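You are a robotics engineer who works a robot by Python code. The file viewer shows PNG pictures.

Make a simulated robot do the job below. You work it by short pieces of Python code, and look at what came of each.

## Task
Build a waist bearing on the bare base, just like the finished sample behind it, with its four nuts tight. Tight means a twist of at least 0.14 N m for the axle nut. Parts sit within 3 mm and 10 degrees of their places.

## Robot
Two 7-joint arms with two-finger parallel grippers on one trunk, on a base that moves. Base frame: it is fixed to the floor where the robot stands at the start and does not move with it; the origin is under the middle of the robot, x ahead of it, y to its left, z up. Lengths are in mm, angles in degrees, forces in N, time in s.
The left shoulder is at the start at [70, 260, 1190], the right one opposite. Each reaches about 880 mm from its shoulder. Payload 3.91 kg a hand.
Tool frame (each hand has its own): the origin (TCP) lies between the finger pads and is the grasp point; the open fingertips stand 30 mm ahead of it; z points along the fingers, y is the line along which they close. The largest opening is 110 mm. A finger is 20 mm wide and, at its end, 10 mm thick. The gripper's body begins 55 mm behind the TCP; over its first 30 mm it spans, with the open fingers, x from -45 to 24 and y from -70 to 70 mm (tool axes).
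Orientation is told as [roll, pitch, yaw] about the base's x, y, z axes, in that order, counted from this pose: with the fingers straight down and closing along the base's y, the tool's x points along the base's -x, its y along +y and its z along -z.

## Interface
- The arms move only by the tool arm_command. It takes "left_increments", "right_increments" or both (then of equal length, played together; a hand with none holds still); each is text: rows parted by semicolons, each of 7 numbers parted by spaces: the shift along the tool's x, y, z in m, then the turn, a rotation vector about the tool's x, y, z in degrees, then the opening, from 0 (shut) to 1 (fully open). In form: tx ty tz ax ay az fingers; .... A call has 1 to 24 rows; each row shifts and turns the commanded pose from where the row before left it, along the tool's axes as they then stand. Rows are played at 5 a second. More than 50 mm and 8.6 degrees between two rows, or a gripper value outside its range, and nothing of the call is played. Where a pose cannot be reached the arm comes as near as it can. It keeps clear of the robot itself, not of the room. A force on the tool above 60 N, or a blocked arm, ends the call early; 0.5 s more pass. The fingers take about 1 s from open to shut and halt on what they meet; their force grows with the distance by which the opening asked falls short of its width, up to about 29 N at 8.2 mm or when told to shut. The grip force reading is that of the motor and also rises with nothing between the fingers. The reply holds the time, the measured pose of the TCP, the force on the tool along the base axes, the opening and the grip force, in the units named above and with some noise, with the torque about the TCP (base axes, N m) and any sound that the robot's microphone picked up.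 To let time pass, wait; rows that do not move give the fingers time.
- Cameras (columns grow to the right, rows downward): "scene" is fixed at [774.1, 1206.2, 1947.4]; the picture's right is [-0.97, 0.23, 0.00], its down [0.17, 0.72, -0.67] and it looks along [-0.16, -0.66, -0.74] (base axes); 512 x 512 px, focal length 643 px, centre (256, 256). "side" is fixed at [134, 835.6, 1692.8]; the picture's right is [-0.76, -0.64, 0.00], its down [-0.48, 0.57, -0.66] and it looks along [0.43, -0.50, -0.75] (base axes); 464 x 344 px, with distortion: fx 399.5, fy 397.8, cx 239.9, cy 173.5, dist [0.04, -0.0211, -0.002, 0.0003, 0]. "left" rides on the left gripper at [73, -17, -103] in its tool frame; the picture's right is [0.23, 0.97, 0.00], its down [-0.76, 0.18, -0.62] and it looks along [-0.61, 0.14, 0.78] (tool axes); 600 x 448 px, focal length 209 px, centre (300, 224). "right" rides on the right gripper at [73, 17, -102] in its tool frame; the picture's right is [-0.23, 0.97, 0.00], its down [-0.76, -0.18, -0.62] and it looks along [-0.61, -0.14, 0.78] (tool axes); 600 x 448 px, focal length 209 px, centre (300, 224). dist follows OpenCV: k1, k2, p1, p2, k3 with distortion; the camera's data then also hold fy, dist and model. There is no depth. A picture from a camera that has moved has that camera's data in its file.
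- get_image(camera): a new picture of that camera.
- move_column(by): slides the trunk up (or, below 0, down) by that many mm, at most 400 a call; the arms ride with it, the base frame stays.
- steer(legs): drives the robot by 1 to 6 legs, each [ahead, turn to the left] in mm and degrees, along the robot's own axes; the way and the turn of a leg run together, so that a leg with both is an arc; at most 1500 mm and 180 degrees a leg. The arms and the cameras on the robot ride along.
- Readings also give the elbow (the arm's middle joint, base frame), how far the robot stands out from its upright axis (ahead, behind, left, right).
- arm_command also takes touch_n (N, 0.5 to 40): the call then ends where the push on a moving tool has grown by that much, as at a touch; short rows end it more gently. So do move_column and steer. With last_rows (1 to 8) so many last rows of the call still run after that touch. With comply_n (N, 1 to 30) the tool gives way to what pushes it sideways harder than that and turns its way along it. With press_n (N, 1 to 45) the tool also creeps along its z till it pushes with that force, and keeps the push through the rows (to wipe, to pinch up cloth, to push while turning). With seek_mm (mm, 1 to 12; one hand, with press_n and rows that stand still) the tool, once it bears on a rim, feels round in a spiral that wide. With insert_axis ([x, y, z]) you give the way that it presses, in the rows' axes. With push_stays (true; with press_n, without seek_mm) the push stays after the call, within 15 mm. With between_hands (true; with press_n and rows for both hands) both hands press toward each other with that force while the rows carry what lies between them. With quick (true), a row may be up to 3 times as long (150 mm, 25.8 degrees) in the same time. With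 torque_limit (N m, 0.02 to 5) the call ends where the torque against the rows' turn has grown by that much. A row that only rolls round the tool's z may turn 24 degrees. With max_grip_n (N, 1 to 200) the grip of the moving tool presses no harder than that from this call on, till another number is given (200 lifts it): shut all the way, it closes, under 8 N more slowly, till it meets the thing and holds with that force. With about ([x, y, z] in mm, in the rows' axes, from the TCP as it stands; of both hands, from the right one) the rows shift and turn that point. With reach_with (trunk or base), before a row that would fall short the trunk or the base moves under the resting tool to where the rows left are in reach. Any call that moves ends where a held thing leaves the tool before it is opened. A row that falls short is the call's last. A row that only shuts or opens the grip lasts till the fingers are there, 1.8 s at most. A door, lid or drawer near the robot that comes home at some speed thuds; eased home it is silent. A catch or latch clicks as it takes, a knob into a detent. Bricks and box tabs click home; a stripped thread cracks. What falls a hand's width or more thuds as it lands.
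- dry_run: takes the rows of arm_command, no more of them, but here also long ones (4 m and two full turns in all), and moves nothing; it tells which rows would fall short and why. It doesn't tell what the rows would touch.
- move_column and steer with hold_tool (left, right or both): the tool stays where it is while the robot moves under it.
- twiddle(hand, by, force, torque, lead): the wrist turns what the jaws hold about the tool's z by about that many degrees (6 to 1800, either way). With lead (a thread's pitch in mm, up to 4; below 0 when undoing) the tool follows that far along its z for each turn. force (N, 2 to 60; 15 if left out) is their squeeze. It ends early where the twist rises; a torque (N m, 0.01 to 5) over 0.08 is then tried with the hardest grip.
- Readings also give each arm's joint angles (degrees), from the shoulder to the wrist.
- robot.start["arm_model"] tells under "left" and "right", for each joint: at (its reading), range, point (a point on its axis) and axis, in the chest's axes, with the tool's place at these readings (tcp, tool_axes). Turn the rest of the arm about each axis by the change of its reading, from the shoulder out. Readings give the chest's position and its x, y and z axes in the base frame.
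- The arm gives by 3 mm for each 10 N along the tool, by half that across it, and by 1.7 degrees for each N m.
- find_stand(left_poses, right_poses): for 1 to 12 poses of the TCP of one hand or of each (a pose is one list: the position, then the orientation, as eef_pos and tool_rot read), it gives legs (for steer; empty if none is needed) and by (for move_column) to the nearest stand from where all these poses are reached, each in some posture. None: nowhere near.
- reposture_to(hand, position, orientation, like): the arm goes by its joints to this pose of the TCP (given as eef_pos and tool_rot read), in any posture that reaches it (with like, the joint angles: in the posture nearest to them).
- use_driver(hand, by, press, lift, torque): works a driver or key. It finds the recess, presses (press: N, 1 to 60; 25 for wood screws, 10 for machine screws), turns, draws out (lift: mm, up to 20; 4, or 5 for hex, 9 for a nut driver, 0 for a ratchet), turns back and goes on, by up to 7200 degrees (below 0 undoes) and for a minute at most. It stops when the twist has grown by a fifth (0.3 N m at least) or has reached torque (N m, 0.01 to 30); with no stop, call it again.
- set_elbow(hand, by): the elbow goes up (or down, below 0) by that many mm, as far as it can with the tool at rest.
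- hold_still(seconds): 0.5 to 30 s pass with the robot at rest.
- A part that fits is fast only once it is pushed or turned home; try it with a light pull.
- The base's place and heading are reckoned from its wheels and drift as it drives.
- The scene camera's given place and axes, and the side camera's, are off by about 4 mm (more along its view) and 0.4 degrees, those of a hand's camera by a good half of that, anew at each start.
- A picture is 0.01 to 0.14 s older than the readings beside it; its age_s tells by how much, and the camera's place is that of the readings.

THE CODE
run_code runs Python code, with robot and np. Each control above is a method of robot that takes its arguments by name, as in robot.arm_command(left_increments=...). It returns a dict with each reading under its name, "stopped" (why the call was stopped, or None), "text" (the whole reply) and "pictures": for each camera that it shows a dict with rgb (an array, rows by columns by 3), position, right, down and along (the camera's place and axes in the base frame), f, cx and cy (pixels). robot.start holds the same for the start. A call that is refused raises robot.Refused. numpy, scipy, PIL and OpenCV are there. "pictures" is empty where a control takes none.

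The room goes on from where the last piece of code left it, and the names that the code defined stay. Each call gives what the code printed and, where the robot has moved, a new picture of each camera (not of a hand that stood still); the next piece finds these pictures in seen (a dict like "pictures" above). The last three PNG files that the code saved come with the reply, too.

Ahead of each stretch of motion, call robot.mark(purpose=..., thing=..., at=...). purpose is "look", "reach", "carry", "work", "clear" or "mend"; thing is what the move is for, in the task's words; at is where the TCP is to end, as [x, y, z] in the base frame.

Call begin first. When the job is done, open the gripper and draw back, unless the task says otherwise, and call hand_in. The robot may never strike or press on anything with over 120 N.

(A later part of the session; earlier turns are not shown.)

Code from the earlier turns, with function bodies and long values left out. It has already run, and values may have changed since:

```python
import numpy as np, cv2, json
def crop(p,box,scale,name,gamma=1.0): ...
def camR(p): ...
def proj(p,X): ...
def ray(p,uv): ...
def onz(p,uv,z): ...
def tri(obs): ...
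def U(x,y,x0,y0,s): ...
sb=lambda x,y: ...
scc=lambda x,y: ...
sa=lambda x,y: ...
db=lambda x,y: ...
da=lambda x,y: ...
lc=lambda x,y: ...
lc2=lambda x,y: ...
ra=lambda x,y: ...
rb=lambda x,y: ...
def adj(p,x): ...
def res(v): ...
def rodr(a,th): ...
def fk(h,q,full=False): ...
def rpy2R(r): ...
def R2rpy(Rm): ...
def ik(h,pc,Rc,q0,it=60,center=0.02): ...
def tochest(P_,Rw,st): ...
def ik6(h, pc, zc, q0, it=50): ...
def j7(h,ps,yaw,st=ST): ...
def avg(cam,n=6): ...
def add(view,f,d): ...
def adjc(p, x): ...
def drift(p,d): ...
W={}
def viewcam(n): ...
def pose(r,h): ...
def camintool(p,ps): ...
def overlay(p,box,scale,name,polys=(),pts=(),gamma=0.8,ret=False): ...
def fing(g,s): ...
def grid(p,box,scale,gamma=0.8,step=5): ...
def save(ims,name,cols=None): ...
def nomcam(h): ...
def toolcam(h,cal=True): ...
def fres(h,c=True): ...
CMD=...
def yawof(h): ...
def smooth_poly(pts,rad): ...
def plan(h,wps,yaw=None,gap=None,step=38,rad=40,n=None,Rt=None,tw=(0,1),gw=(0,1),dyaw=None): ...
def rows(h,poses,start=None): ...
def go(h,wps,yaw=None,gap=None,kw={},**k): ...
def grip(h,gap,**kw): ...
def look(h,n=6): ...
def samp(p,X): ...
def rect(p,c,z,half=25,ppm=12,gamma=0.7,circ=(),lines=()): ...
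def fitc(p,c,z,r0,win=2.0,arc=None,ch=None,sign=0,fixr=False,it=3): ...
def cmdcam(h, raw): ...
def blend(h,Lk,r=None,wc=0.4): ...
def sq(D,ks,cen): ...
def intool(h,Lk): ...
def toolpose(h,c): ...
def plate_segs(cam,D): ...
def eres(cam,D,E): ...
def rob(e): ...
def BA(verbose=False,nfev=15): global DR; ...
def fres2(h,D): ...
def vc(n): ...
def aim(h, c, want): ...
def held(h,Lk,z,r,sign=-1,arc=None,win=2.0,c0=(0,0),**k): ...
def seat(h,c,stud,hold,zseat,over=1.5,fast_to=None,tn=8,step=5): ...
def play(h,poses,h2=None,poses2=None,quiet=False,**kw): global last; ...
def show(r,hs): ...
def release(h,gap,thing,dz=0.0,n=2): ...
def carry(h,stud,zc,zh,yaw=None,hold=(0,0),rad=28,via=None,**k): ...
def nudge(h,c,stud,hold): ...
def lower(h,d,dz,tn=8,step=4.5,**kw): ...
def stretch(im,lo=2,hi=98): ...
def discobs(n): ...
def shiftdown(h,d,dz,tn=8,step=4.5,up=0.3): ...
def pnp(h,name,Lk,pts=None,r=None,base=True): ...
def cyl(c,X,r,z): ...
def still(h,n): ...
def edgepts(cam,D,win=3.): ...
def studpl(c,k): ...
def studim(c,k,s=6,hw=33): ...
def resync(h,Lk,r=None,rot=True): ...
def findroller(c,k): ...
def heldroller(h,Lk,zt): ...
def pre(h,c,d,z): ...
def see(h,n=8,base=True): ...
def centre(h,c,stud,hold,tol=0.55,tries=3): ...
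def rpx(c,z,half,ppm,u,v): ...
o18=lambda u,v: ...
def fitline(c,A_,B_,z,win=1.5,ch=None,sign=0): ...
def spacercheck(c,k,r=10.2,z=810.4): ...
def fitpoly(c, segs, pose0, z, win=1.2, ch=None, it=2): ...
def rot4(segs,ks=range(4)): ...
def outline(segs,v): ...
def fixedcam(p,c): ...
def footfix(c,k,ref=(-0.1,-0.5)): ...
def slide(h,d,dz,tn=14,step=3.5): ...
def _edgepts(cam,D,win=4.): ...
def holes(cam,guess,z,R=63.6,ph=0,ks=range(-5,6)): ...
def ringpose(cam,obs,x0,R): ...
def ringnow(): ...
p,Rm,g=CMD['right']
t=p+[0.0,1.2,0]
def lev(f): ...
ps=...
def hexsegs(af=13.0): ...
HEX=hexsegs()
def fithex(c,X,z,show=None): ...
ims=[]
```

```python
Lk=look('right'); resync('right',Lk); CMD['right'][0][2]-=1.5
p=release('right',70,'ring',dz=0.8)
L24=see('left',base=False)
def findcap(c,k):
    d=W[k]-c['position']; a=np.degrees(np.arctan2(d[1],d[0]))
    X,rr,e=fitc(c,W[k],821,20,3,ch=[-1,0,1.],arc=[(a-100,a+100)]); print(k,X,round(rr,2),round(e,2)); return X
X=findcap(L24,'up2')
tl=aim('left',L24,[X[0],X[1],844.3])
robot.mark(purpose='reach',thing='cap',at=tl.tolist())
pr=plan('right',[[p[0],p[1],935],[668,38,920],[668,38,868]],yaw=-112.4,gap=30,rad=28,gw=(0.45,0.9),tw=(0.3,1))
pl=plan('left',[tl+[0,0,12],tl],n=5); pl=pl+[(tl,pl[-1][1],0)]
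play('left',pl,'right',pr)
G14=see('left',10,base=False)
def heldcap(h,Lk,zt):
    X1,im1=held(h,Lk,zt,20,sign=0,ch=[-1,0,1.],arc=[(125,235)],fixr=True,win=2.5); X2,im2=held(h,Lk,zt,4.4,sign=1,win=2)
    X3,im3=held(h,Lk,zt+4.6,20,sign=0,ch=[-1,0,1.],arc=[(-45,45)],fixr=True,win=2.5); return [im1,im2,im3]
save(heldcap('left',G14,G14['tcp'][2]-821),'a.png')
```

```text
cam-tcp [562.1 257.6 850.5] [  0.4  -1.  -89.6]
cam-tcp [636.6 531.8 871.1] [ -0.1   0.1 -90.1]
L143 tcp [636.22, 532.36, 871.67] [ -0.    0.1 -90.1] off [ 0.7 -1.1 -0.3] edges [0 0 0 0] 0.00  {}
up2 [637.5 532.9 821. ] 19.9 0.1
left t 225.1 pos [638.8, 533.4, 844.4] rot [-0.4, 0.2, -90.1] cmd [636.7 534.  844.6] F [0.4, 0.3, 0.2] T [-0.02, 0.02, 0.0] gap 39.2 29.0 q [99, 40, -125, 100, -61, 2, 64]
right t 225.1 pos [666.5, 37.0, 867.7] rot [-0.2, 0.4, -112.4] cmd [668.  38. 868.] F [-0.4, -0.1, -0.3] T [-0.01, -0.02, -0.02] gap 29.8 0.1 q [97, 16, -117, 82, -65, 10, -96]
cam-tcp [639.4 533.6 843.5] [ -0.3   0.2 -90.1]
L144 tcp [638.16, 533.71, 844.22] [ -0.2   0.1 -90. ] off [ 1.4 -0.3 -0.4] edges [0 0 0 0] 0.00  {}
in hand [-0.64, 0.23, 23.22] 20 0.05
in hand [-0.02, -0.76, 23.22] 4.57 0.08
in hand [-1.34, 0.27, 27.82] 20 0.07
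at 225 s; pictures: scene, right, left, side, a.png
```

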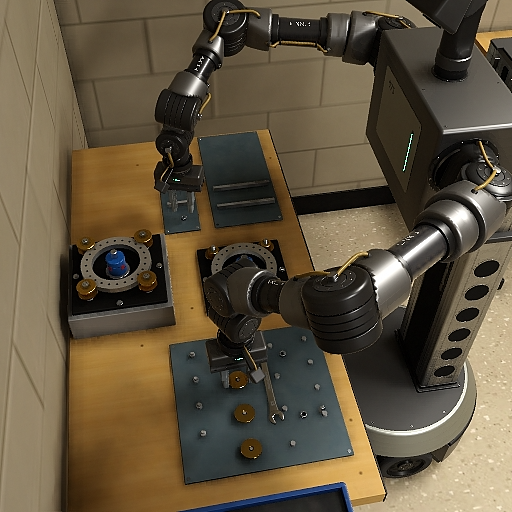

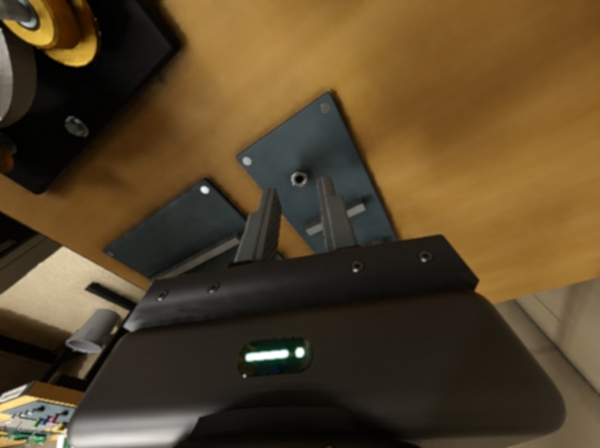

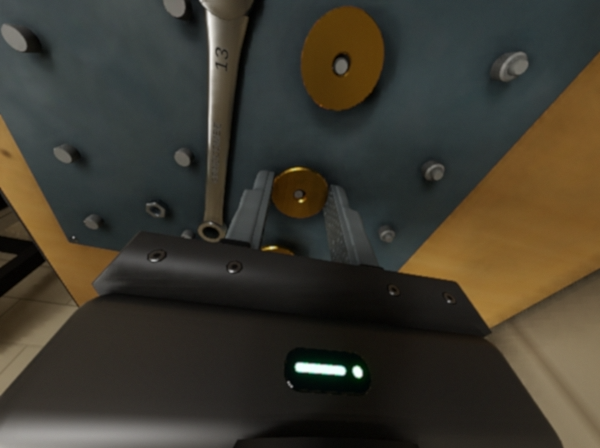

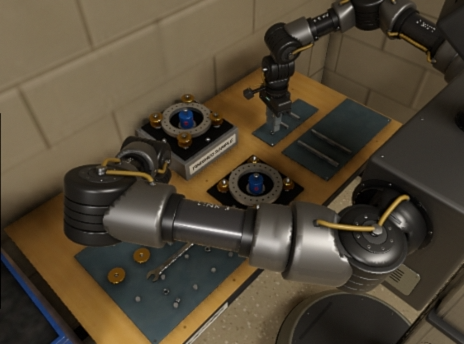

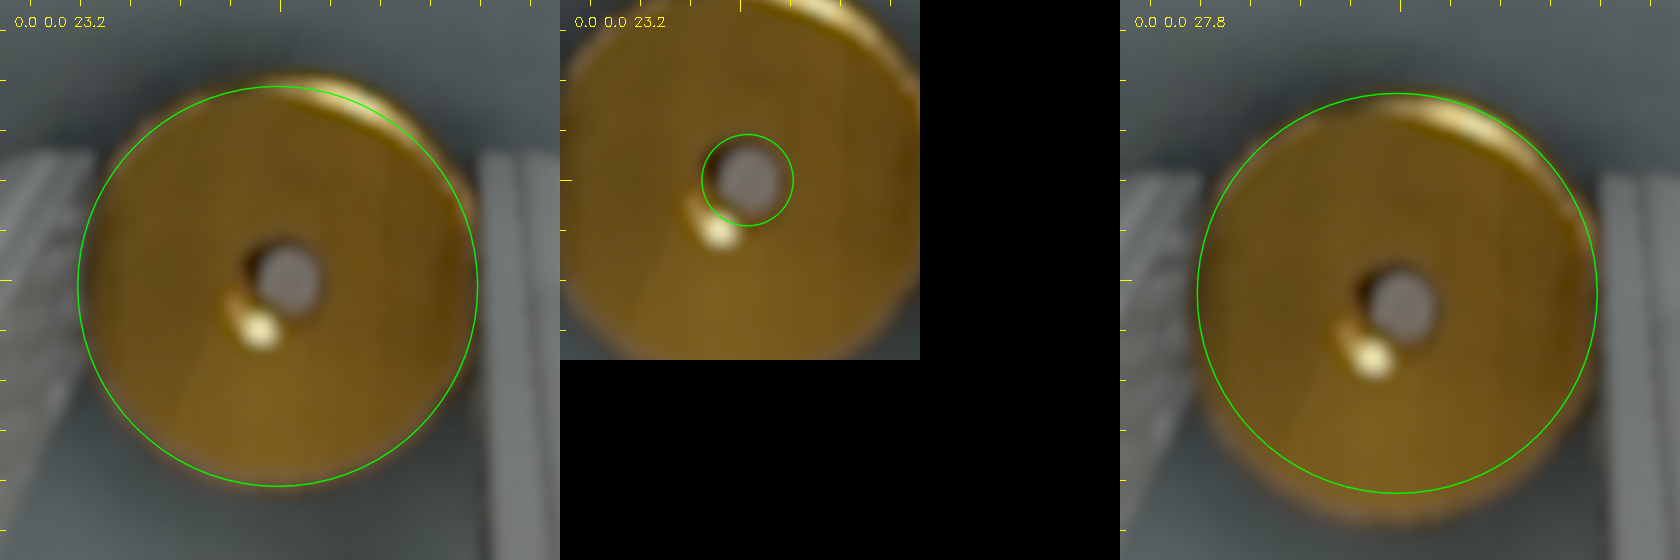

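```python
holdL=[-0.4,0.15]
robot.mark(purpose='carry',thing='cap',at=[502.3,323.8,871])
play('left',carry('left',W['st_nl']+[-1.8,0.5,0],925,891,yaw=-48,hold=holdL,rad=22))
c=see('left',10); d=nudge('left',c,W['st_nl'],holdL)
save(heldcap('left',c,23.2)+[studim(c,'st_nl',7,40)],'a.png',2)
```

```text
left t 227.7 pos [502.3, 321.5, 889.5] rot [-0.1, 0.1, -48.0] cmd [500.1 324.5 891. ] F [-0.6, -1.4, -0.5] T [-0.03, 0.01, 0.06] gap 39.2 28.8 q [100, 13, -112, 125, -68, -3, 156]
cam-tcp [501.  322.4 888.7] [ -0.1   0.1 -48.1]
L145 tcp [502.16, 322.65, 888.92] [ -0.    0.1 -48. ] off [ 2.  -1.8 -2.1] edges [ 3 32 32  4] 0.07  {}
miss [-0.23, 1.3]
in hand [-0.35, 0.18, 23.2] 20 0.17
in hand [0.04, 0.37, 23.2] 4.28 0.15
in hand [-0.38, -0.35, 27.8] 20 0.51
at 228 s; pictures: scene, left, side, a.png
```

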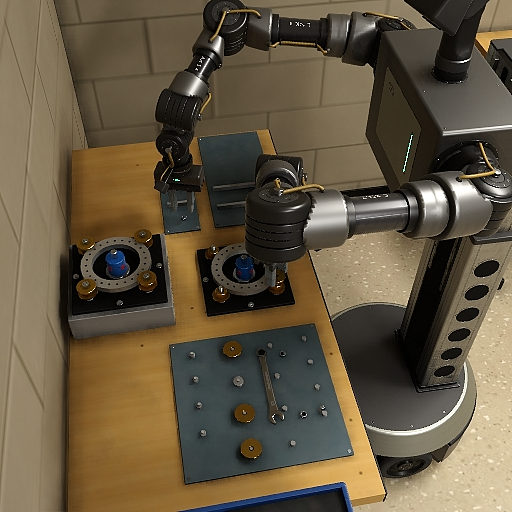

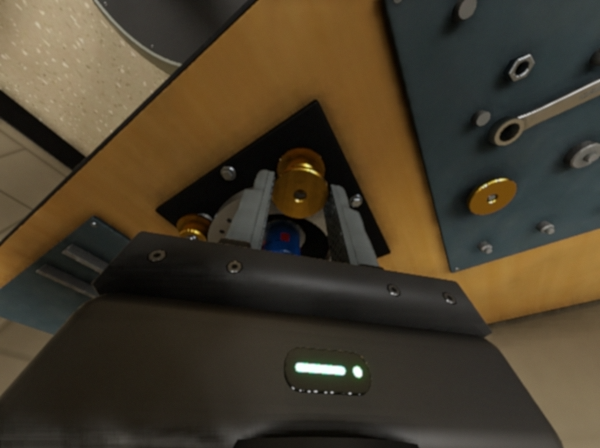

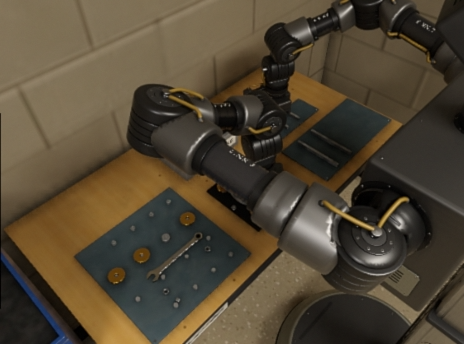

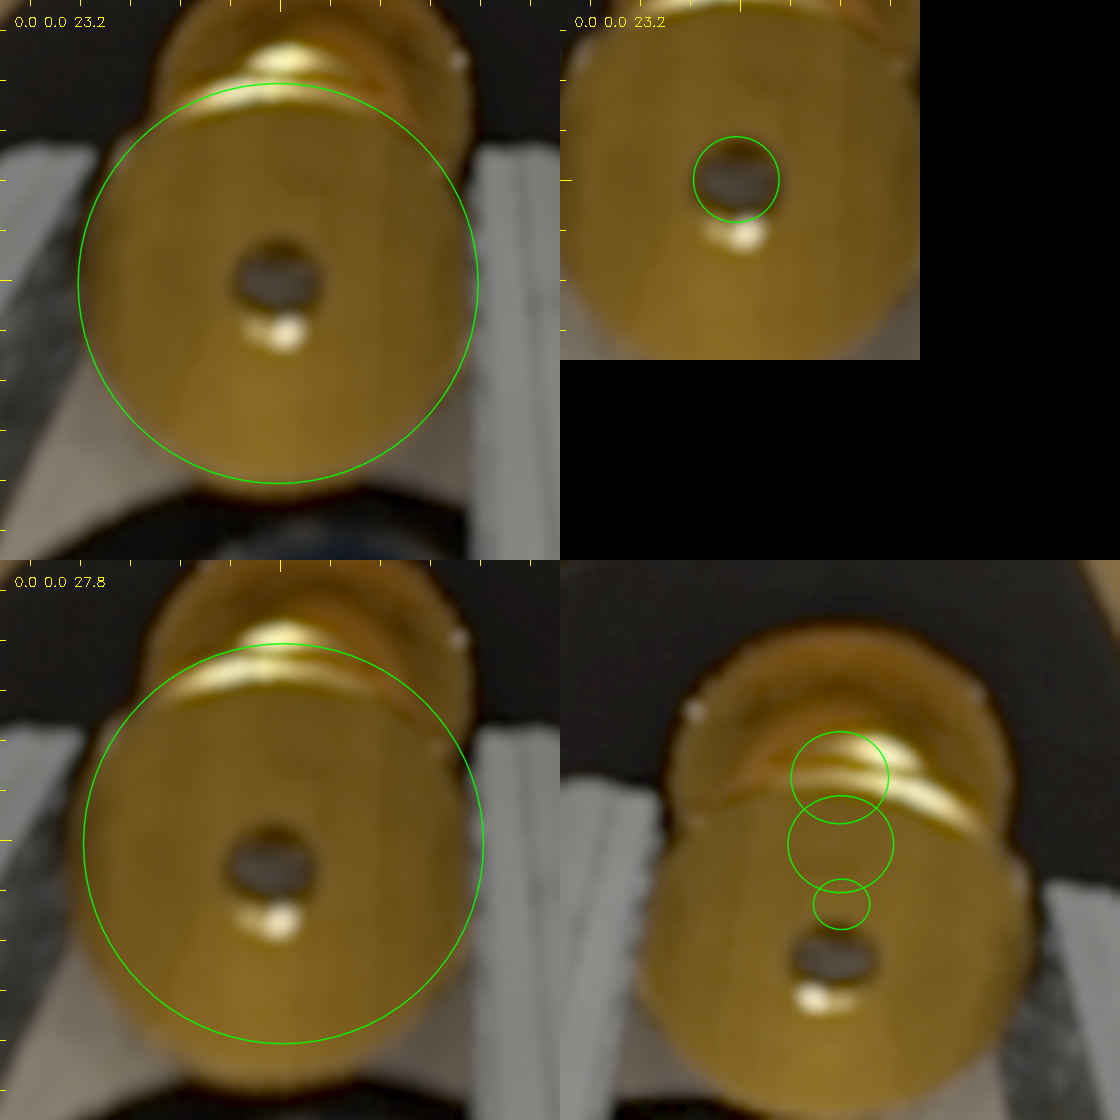

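```python
def capdown(c,k,hold,zb):
    d=nudge('left',c,W[k],hold); p,Rm,g=CMD['left']; dz=c['tcp'][2]-(856.3+zb+1.5); t=p+d-[0,0,dz]
    play('left',[(p+d*0.7-[0,0,dz/2],Rm,g),(t,Rm,g)],quiet=True)
    c,d=centre('left',see('left'),W[k],hold,tol=0.9,tries=2)
    r=slide('left',d,c['tcp'][2]-(843+zb)+1.2,tn=8,step=2.8)
    c=see('left',8); print(c['Rt'].T@(W[k]-c['tcp'])); return c
c=capdown(c,'st_nl',[-0.4,0.2],27.5)
save([rect(intool('left',c),[0,0],23.2,28,10,0.6)],'a.png')
```

```text
miss [-0.27, 1.27]
cam-tcp [501.4 323.2 886.3] [ -0.   0. -48.]
L146 tcp [501.85, 324.02, 886.39] [  0.   -0.  -48.1] off [ 2.  -1.7 -1. ] edges [ 0 32 32  4] 0.07  {}
miss [0.05, -0.09]
left t 230.5 pos [501.8, 323.5, 870.9] rot [0.0, -0.2, -48.1] cmd [499.9 325.6 870.3] F [1.1, -2.7, 1.9] T [-0.08, -0.07, -0.02] gap 39.2 29.1 q [98, 13, -113, 124, -68, -6, 155]
cam-tcp [502.  323.3 869.9] [ -0.1  -0.1 -48. ]
L147 tcp [502.18, 324.19, 870.6] [  0.   -0.1 -48.1] off [ 2.3 -1.4  0.3] edges [ 0 32 32  0] 0.06  {}
[-0.4 -0.2 14.3]
at 230 s; pictures: scene, left, side, a.png
```

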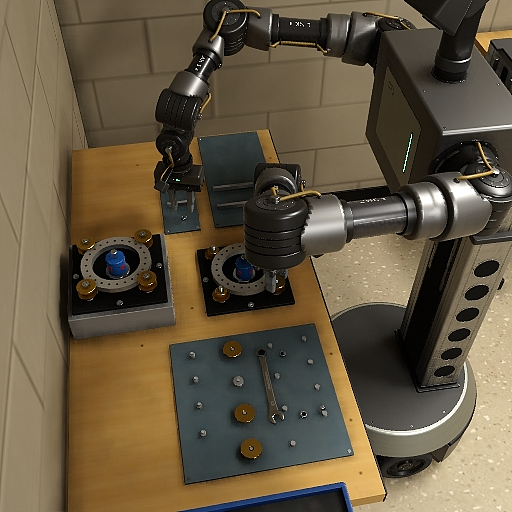

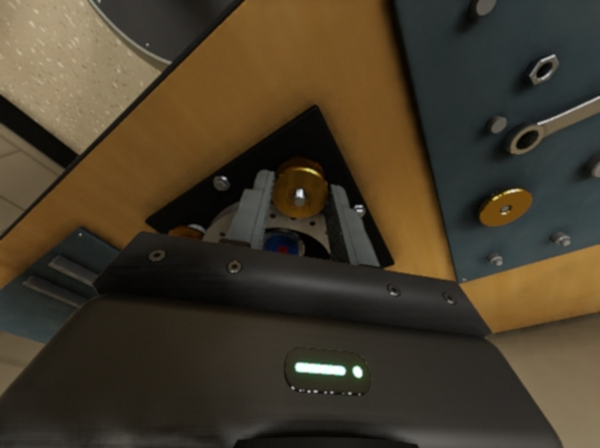

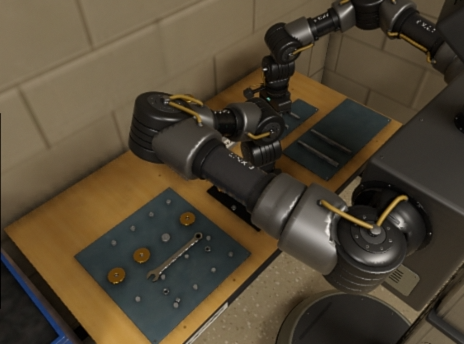

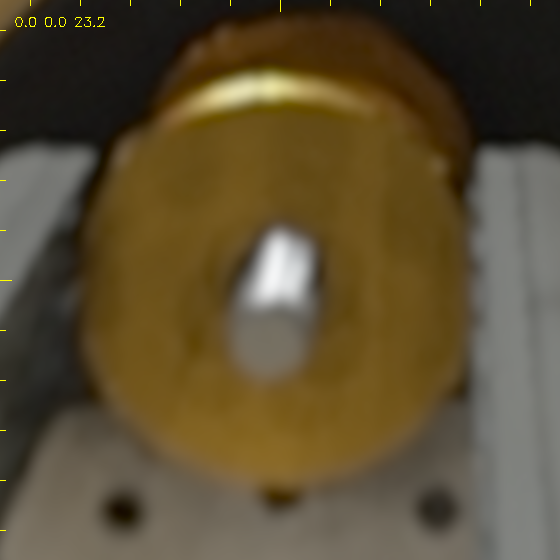

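```python
print(HEX)
from PIL import Image
for cam in ['scene','side','left']:
    p=avg(cam,4)
    Image.fromarray(np.clip(p['rgb'],0,255).astype(np.uint8)).resize((p['rgb'].shape[1]*2,p['rgb'].shape[0]*2),Image.LANCZOS).save(cam+'_now.png')
```

```text
[(array([ 6.5, -2.6]), array([6.5, 2.6])), (array([5.5, 4.3]), array([1. , 6.9])), (array([-1. ,  6.9]), array([-5.5,  4.3])), (array([-6.5,  2.6]), array([-6.5, -2.6])), (array([-5.5, -4.3]), array([-1. , -6.9])), (array([ 1. , -6.9]), array([ 5.5, -4.3]))]
at 230 s; pictures: scene_now.png, side_now.png, left_now.png
```

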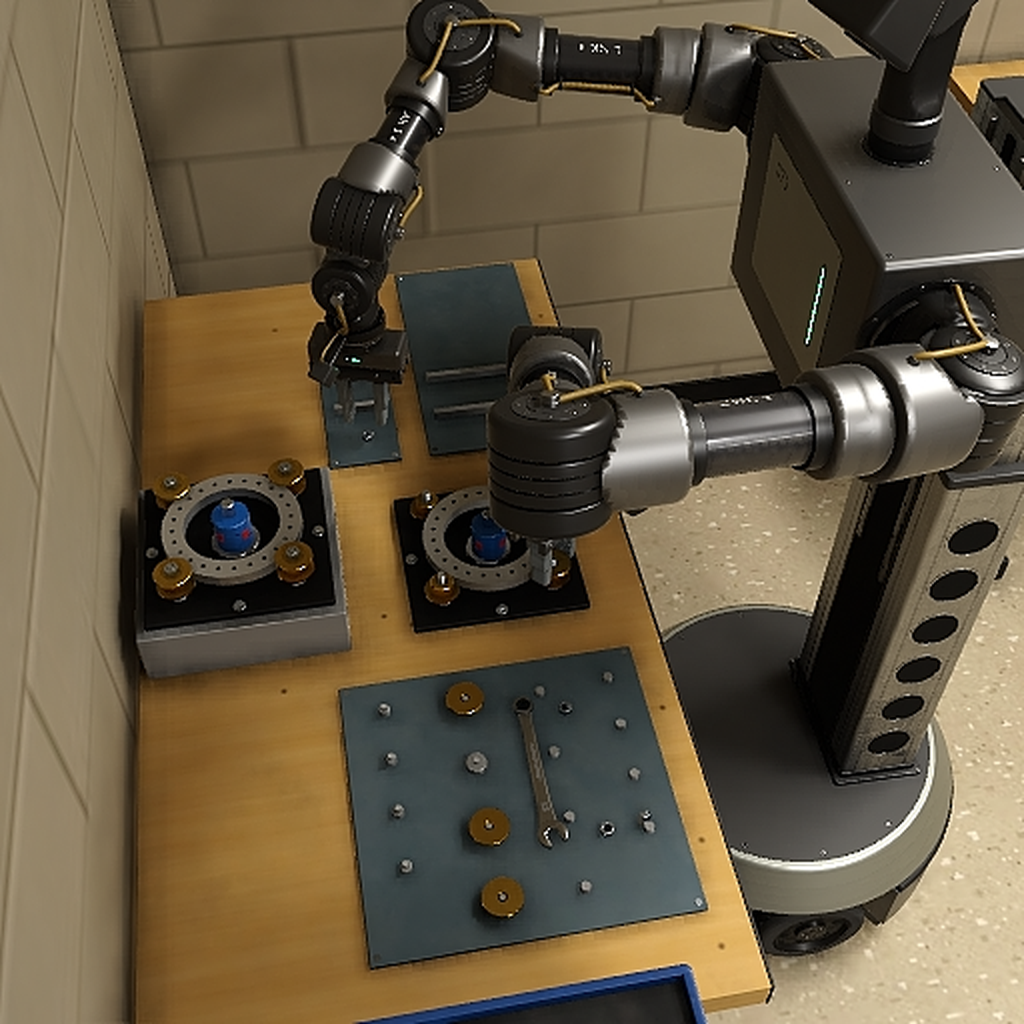

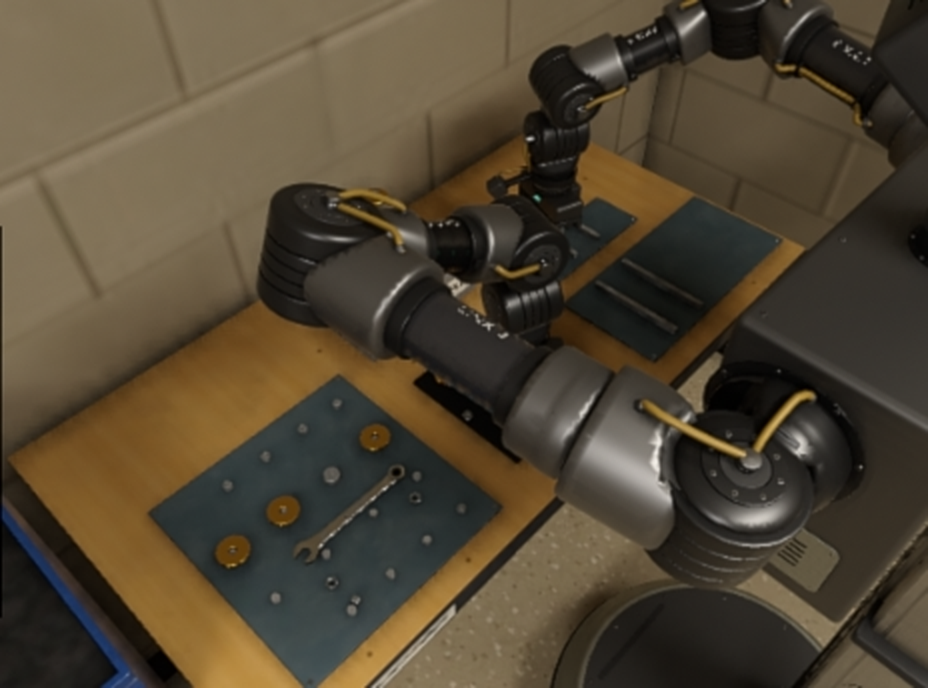

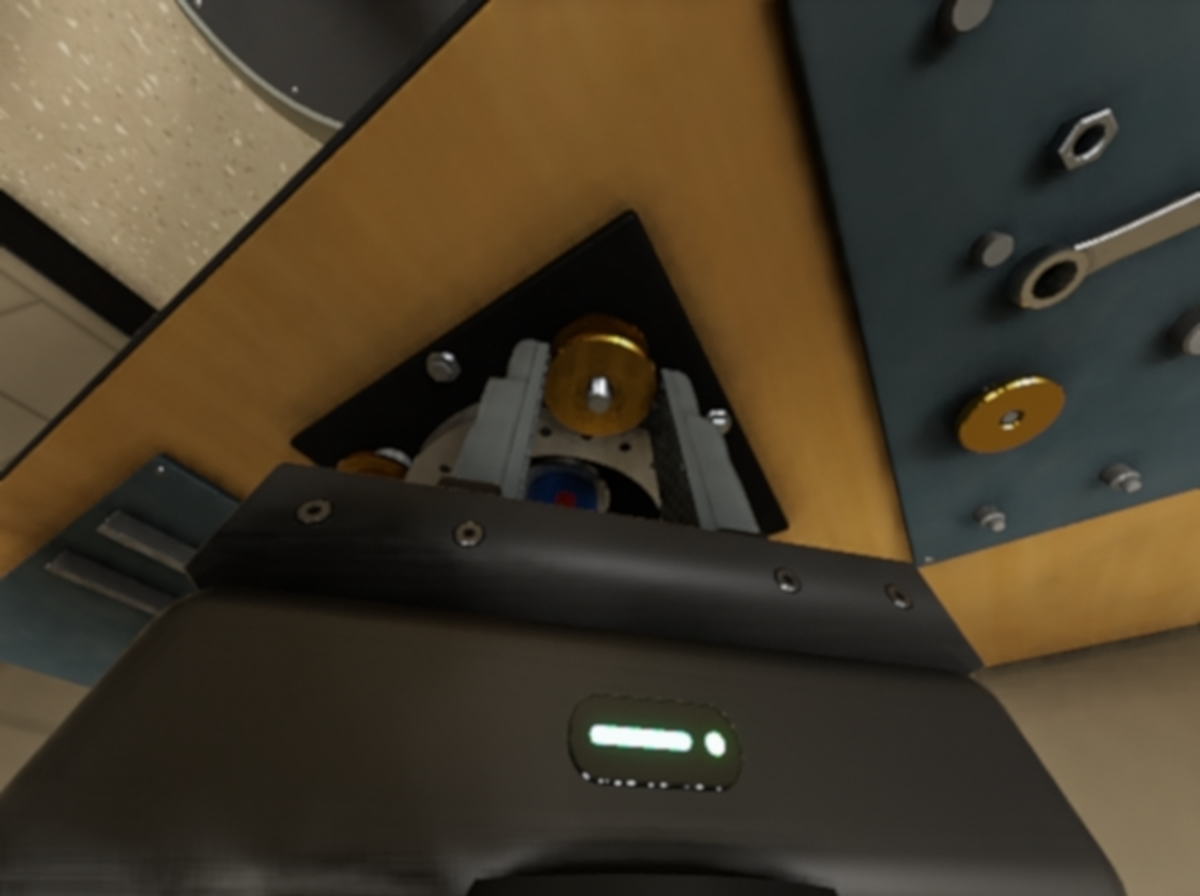

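```python
c=see('right',10,base=False)
Xc,rr,v,e=fithex(c,[667.4,37],811.7)
print(Xc,rr,v,e)
def hexl(v,af=13):
    R_=af/2/np.cos(np.pi/6); a=np.radians(v[2]+30+60*np.arange(7)); return np.c_[v[0]+R_*np.cos(a),v[1]+R_*np.sin(a)]
im=rect(c,Xc,811.7,25,12,0.6,circ=[(Xc,rr)],lines=[hexl(v)])
print(c['Rt'].T@(np.array([v[0],v[1],811.7])-c['tcp']))
save([im,np.clip(c['rgb'],0,255).astype(np.uint8)],'a.png')
```

```text
cam-tcp [667.4  35.6 868.8] [  -0.     0.6 -112.4]
R148 tcp [667.43, 36.86, 868.18] [  -0.1    0.3 -112.4] off [-0.6 -1.1  0.2] edges [0 0 0 0] 0.00  {}
[666.6  36.3 811.7] 3.9966061647930275 [666.8  36.4  37.2   0.3] 0.05519689568297448
[-1.  -0.3 56.5]
at 230 s; pictures: a.png
```

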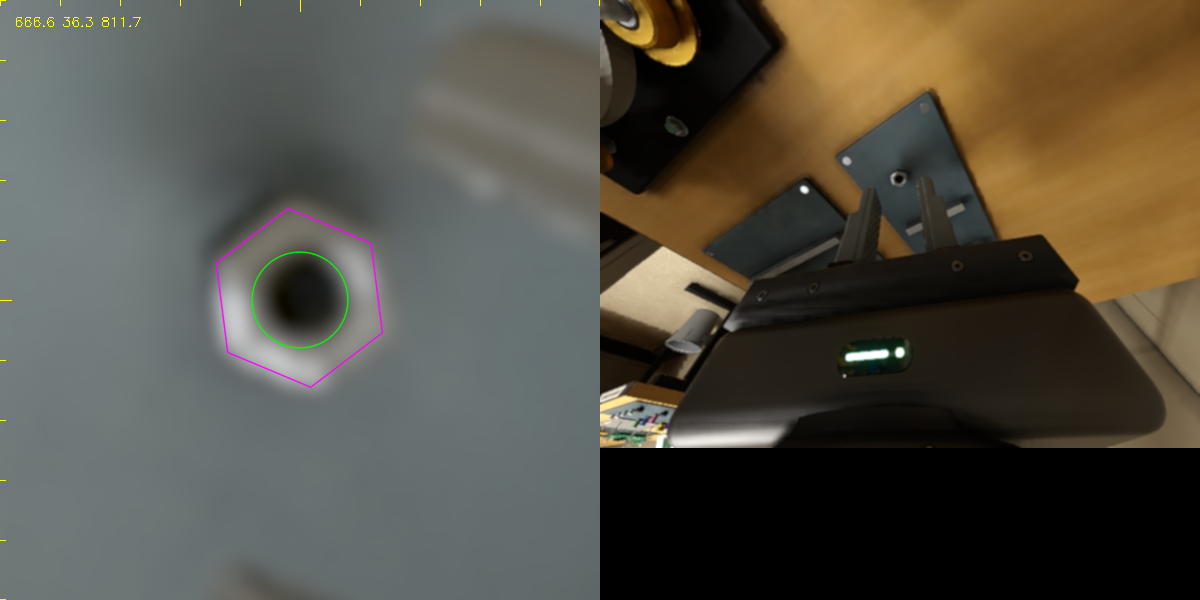

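```python
cR=c; nut3=np.array([v[0],v[1],811.7])
p=release('left',54,'cap',dz=0.3)
tL=np.array([W['up4'][0]-1.0,W['up4'][1],872.])
robot.mark(purpose='reach',thing='cap (left hand) and axle nut (right hand)',at=tL.tolist())
PL=plan('left',[[p[0],p[1],915],[tL[0],tL[1],915],tL],yaw=-90,gap=54,rad=35,tw=(0.15,0.85))
tR=aim('right',cR,[nut3[0],nut3[1],837.3])
PR=plan('right',[[tR[0],tR[1],858],tR],gap=24,rad=5,n=8)
PR=[tuple(CMD['right'])]*max(0,len(PL)-len(PR))+PR
print(len(PL),len(PR))
r=play('left',PL,'right',PR)
cL=see('left',8,base=False); X4=findcap(cL,'up4'); print(cL['Rt'].T@(X4-cL['tcp']))
cR=see('right',8,base=False); Xc,rr,v,e=fithex(cR,nut3,811.7); print(Xc,rr,v,e, cR['Rt'].T@(np.array([v[0],v[1],811.7])-cR['tcp']))
save([rect(cL,X4,821,30,10,0.6,circ=[(X4,20)]),rect(cR,Xc,811.7,25,12,0.6,circ=[(Xc,rr)],lines=[hexl(v)])],'a.png')
```

```text
14 14
left t 234.6 pos [647.0, 681.5, 873.3] rot [-0.1, 0.2, -90.4] cmd [644.8 683.3 872. ] F [0.5, -0.2, -0.2] T [0.0, -0.01, 0.03] gap 53.9 0.2 q [105, 55, -128, 92, -65, 8, 40]
right t 234.6 pos [666.9, 37.7, 837.1] rot [0.0, 0.5, -112.3] cmd [667.4  37.5 837.1] F [-0.4, 0.8, 0.0] T [0.01, 0.02, 0.02] gap 23.5 0.0 q [94, 15, -119, 80, -63, 8, -96]
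cam-tcp [645.9 681.1 872.8] [ -0.2   0.2 -90.2]
L149 tcp [645.8, 682.11, 872.62] [ -0.1   0.1 -90.2] off [ 1.  -1.2  0.6] edges [0 0 0 0] 0.00  {}
up4 [646.2 683.7 821. ] 19.96 0.09
[ 1.4  0.4 51.6]
cam-tcp [666.3  37.2 838.5] [  -0.     0.5 -112.3]
R150 tcp [666.9, 37.48, 837.53] [  -0.     0.3 -112.3] off [-0.5 -0.   0.4] edges [0 0 0 0] 0.00  {}
[666.3  36.2 811.7] 3.6974344779083794 [666.1  36.9  38.9   0.1] 0.042768202267639645 [-0.9 -0.5 25.8]
at 235 s; pictures: scene, right, left, side, a.png
```

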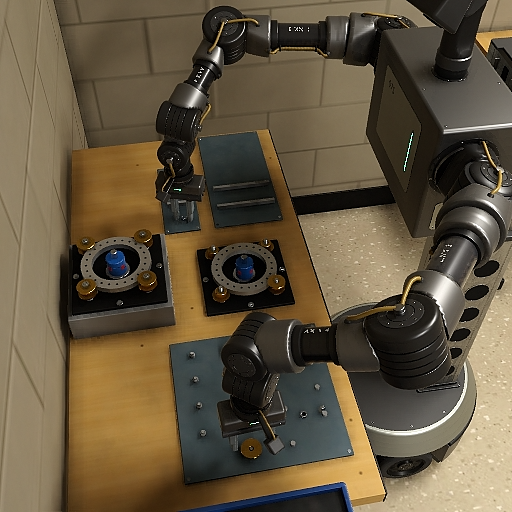

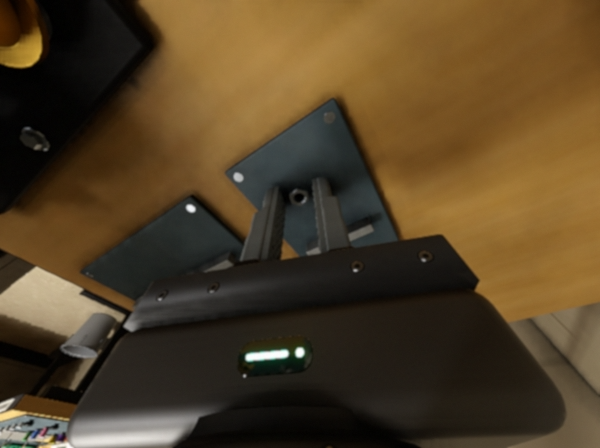

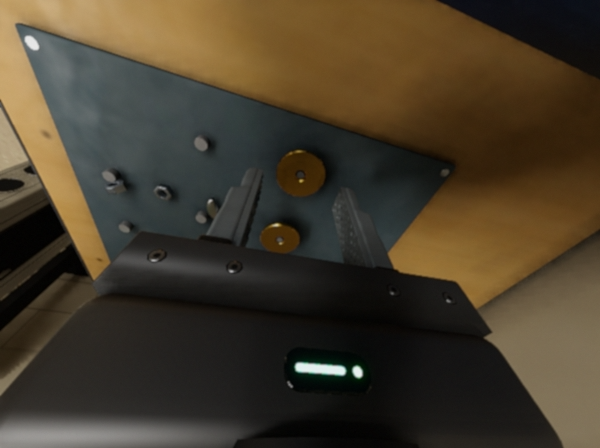

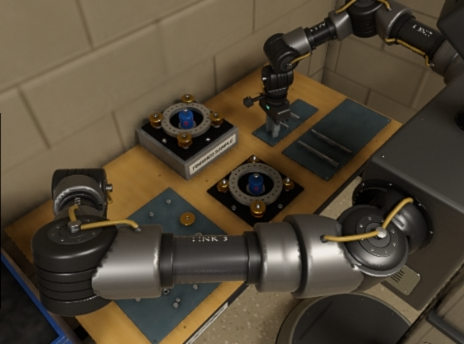

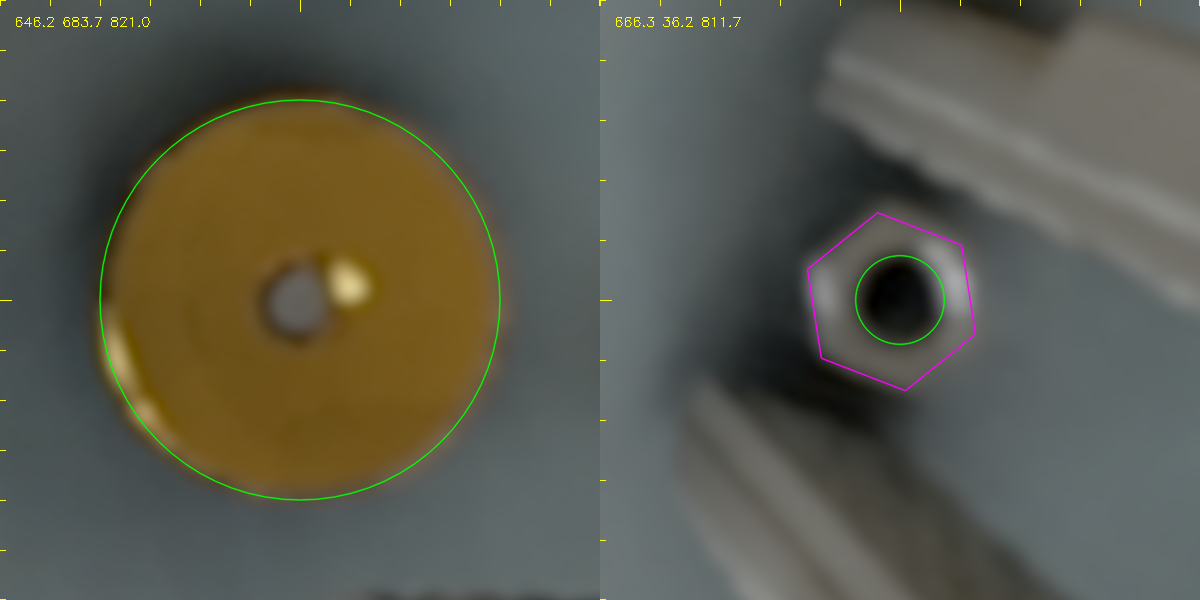

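```python
p,Rm,g=CMD['right']; d=Rm@np.array([-0.3,-0.4,0.5])
robot.mark(purpose='reach',thing='axle nut',at=(p+d).tolist())
r=play('right',[(p+d,Rm,g-4),(p+d,Rm,0)])
r=play('right',still('right',1))
cR=see('right',8,base=False); tc=intool('right',cR)
Xc,rr,v,e=fithex(tc,[-0.5,0],25.3); print(Xc,rr,v,e)
save([rect(tc,[0,0],25.3,18,14,0.6,circ=[(Xc,rr)],lines=[hexl(v)])],'a.png')
```

```text
right t 235.4 pos [666.7, 38.2, 837.3] rot [0.0, 0.5, -112.3] cmd [666.9  37.4 836.6] F [-0.1, 0.5, 0.6] T [0.0, -0.01, -0.01] gap 12.4 28.2 q [94, 15, -119, 80, -63, 8, -96]
right t 235.7 pos [666.7, 38.2, 837.3] rot [0.0, 0.5, -112.3] cmd [666.9  37.4 836.6] F [-0.4, -0.1, 0.8] T [0.02, -0.02, 0.02] gap 12.4 28.7 q [94, 15, -119, 80, -63, 8, -96]
cam-tcp [665.4  37.3 837.6] [  -0.1    0.5 -112.3]
R151 tcp [666.38, 37.62, 837.11] [  -0.     0.3 -112.3] off [-0.5  0.2  0.5] edges [0 0 0 0] 0.00  {}
[-0.8  0.1 25.3] 3.8452538416832827 [ 0.5 -0.7 45.8 -0.6] 0.07916755000395059
at 236 s; pictures: scene, right, side, a.png
```

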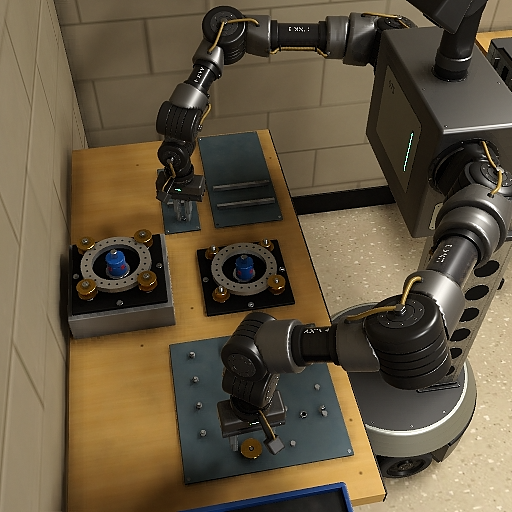

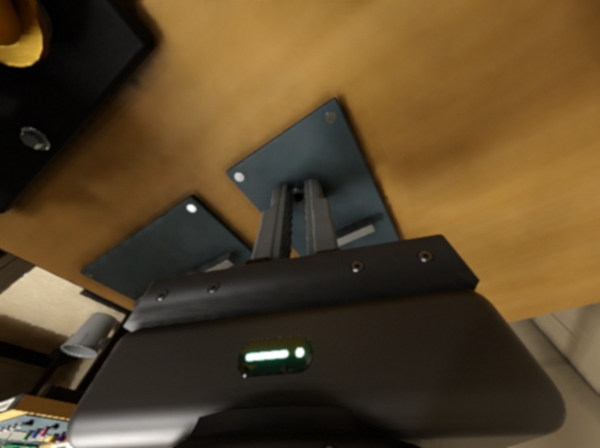

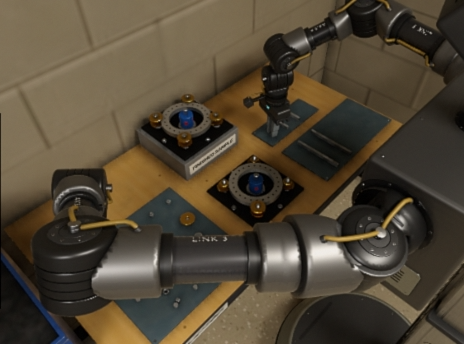

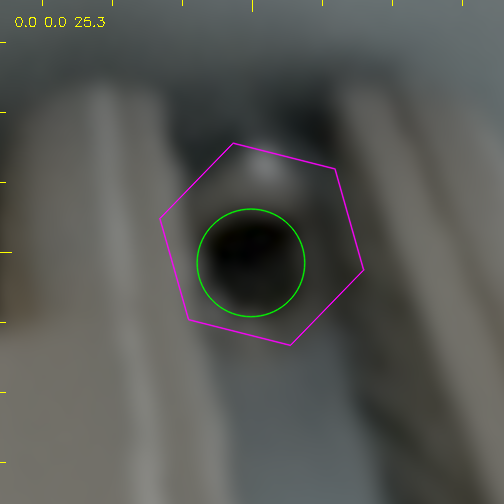

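```python
holdN=(-0.4,0.0)
tgt=W['st_nl']+np.array([2.0,-1.0,0])
PR=carry('right',tgt,926,903,yaw=-112.4,hold=holdN,rad=28)
robot.mark(purpose='carry',thing='axle nut',at=[W['st_nl'][0],W['st_nl'][1],888])
tL=aim('left',cL,[X4[0],X4[1],844.6])
PL=plan('left',[[tL[0],tL[1],865],tL],gap=52,rad=4,n=8)
print(robot.dry_run(right_increments=rows('right',PR))['text'][:300])
r=play('right',PR,'left',PL)
cR=see('right',8)
def capat(c,k,z=847.2):
    d=W[k]-c['position']; a=np.degrees(np.arctan2(d[1],d[0]))
    X,rr,e=fitc(c,W[k],z,20,2.5,ch=[-1,0,1.],arc=[(a-100,a+100)]); print('cap',k,X,round(rr,2),round(e,2)); return X,rr
X,rr=capat(cR,'st_nl')
save([rect(cR,W['st_nl'],847.2,30,10,0.6,circ=[(W['st_nl'],20),(X,rr)]),rect(cR,W['st_nl'],856.3,30,10,0.6,circ=[(W['st_nl'],4)])],'a.png')
d=nudge('right',cR,W['st_nl'],holdN)
```

```text
every row is in reach
right t 238.7 pos [503.8, 324.8, 903.0] rot [0.0, 0.5, -112.3] cmd [504.5 323.1 903. ] F [-0.6, -0.6, -0.5] T [0.01, 0.04, -0.01] gap 12.4 28.8 q [99, -18, -106, 92, -71, 8, -53]
left t 238.7 pos [648.3, 683.1, 844.2] rot [-0.2, 0.2, -90.3] cmd [645.2 684.8 844. ] F [-0.4, 0.2, 0.6] T [0.0, 0.01, 0.02] gap 51.7 0.1 q [98, 55, -122, 89, -64, 5, 38]
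cam-tcp [504.  323.6 903.3] [  -0.     0.6 -112.3]
R152 tcp [503.77, 324.35, 903.53] [  -0.1    0.3 -112.3] off [-0.7  1.2  0.5] edges [30 31  7  0] 0.07  {}
cap st_nl [503.  326.1 847.2] 20.31 0.24
miss [-1.31, -0.21]
at 239 s; pictures: scene, right, left, side, a.png
```

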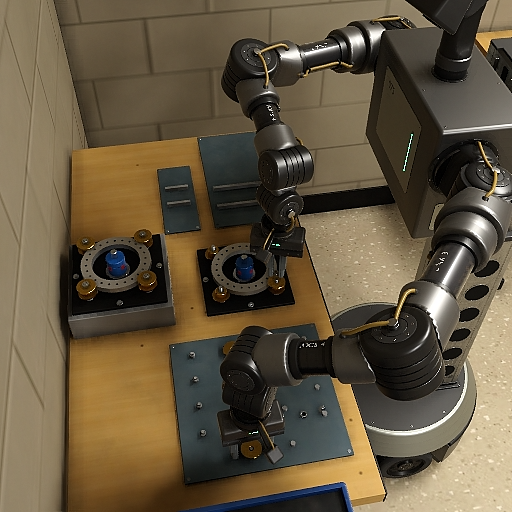

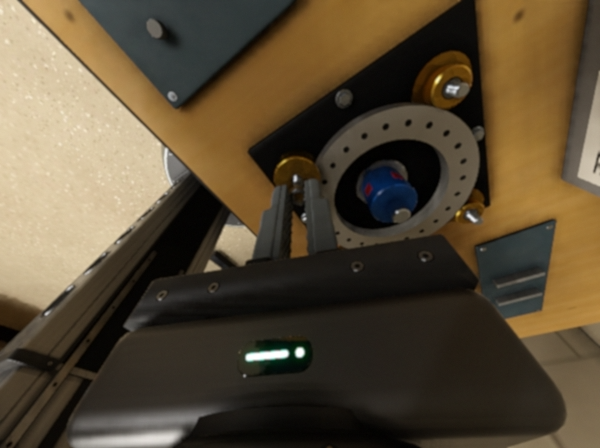

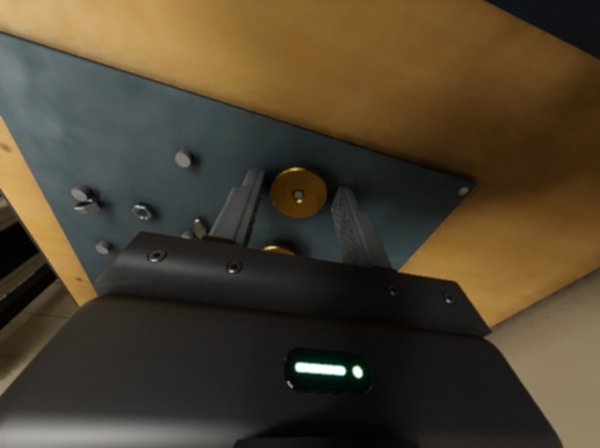

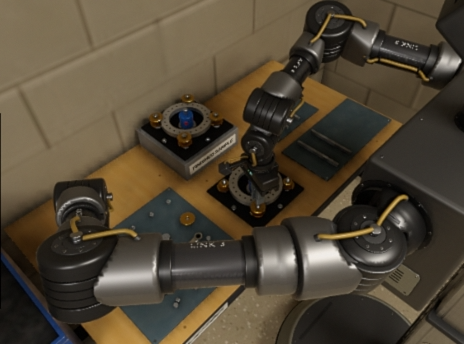

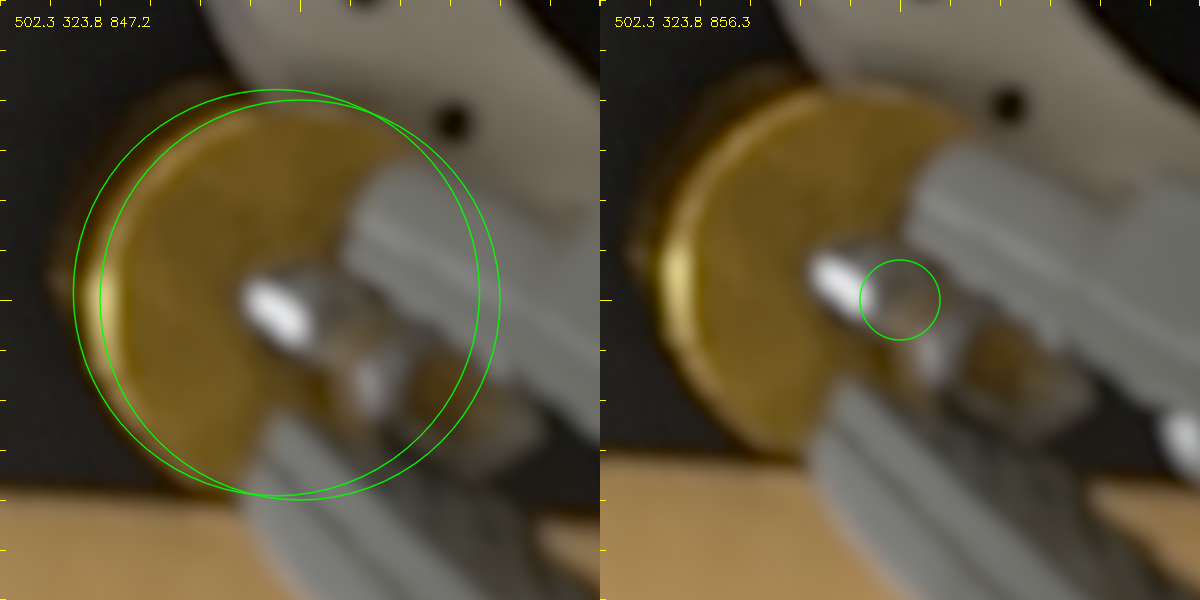

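```python
p,Rm,g=CMD['right']; dz=cR['tcp'][2]-890.3; t=p+d-[0,0,dz]
play('right',[(p+d*0.7-[0,0,dz/2],Rm,g),(t,Rm,g)])
cR=see('right',8); d=nudge('right',cR,W['st_nl'],holdN)
tc=intool('right',cR); Xc,rr,e=fitc(tc,[-0.5,0],25.3,3.6,1.5,sign=1); print(Xc,rr,e)
save([rect(cR,W['st_nl'],847.2,30,10,0.6,circ=[(W['st_nl'],20)]),rect(cR,W['st_nl'],863.5,15,20,0.6,circ=[(W['st_nl'],3.6),(W['st_nl'],6.5)])],'a.png')
```

```text
right t 239.4 pos [501.8, 322.1, 891.2] rot [0.0, 0.4, -112.3] cmd [503.2 322.9 889.8] F [-0.6, 0.3, -0.4] T [0.02, -0.03, 0.0] gap 12.4 28.8 q [98, -18, -107, 92, -70, 6, -53]
cam-tcp [502.6 323.1 890.7] [   0.1    0.5 -112.4]
R153 tcp [502.23, 323.45, 891.53] [  -0.     0.3 -112.3] off [-0.9  0.5  1.8] edges [29 30  7  0] 0.08  {}
miss [0.23, 0.68]
[-0.2  0.4 25.3] 3.524361120034518 0.1389822912287929
at 239 s; pictures: scene, right, side, a.png
```

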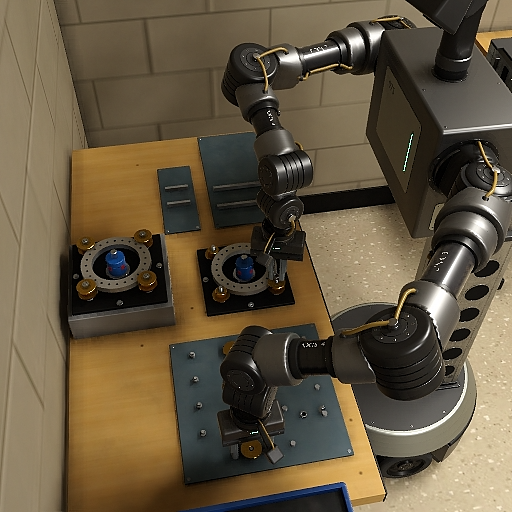

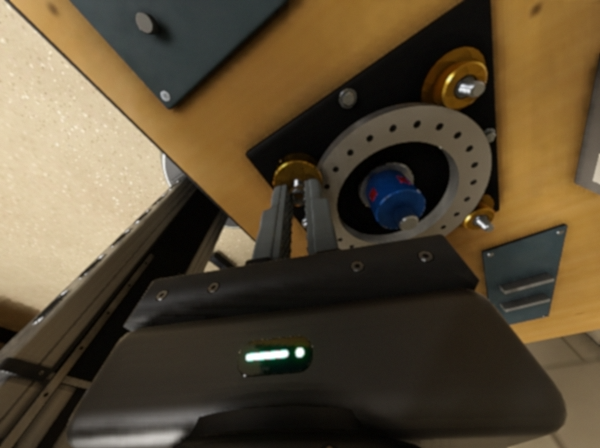

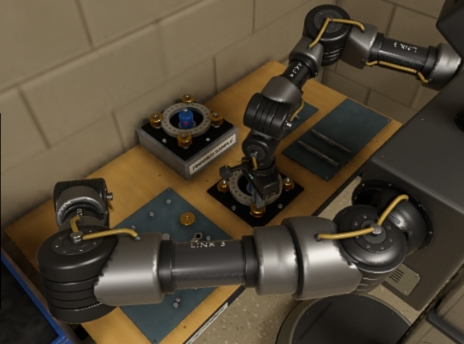

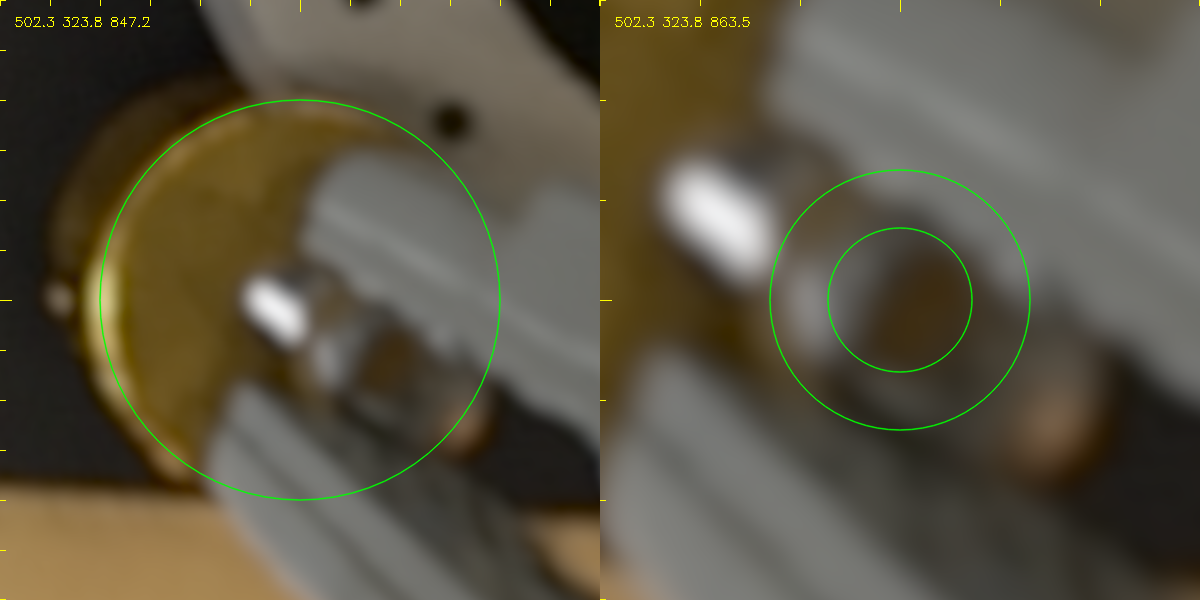

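```python
p,Rm,g=CMD['right']; t=p+d*0.8
r=play('right',[(t-[0,0,z],Rm,g) for z in [1.2,2.4,3.4,4.4,5.4,6.4]],touch_n=4)
cR=see('right',8); d=nudge('right',cR,W['st_nl'],holdN)
tc=intool('right',cR)
save([rect(cR,W['st_nl'],847.2,30,10,0.6,circ=[(W['st_nl'],20)]),rect(cR,W['st_nl'],cR['tcp'][2]-25.3,15,20,0.6,circ=[(W['st_nl'],3.6),(W['st_nl'],6.5)])],'a.png')
```

```text
right t 241.0 pos [504.7, 323.1, 884.8] rot [0.0, 0.4, -112.3] cmd [503.3 323.5 883.4] F [-1.3, -1.4, 2.1] T [-0.05, 0.04, 0.02] gap 12.4 29.0 q [97, -18, -107, 91, -70, 6, -53]
cam-tcp [503.1 324.3 886.2] [  -0.1    0.4 -112.4]
R154 tcp [502.7, 324.01, 885.85] [  -0.1    0.2 -112.3] off [-0.6  0.5  2.5] edges [29 29  8  0] 0.10  {}
miss [-0.24, 0.13]
at 241 s; pictures: scene, right, side, a.png
```

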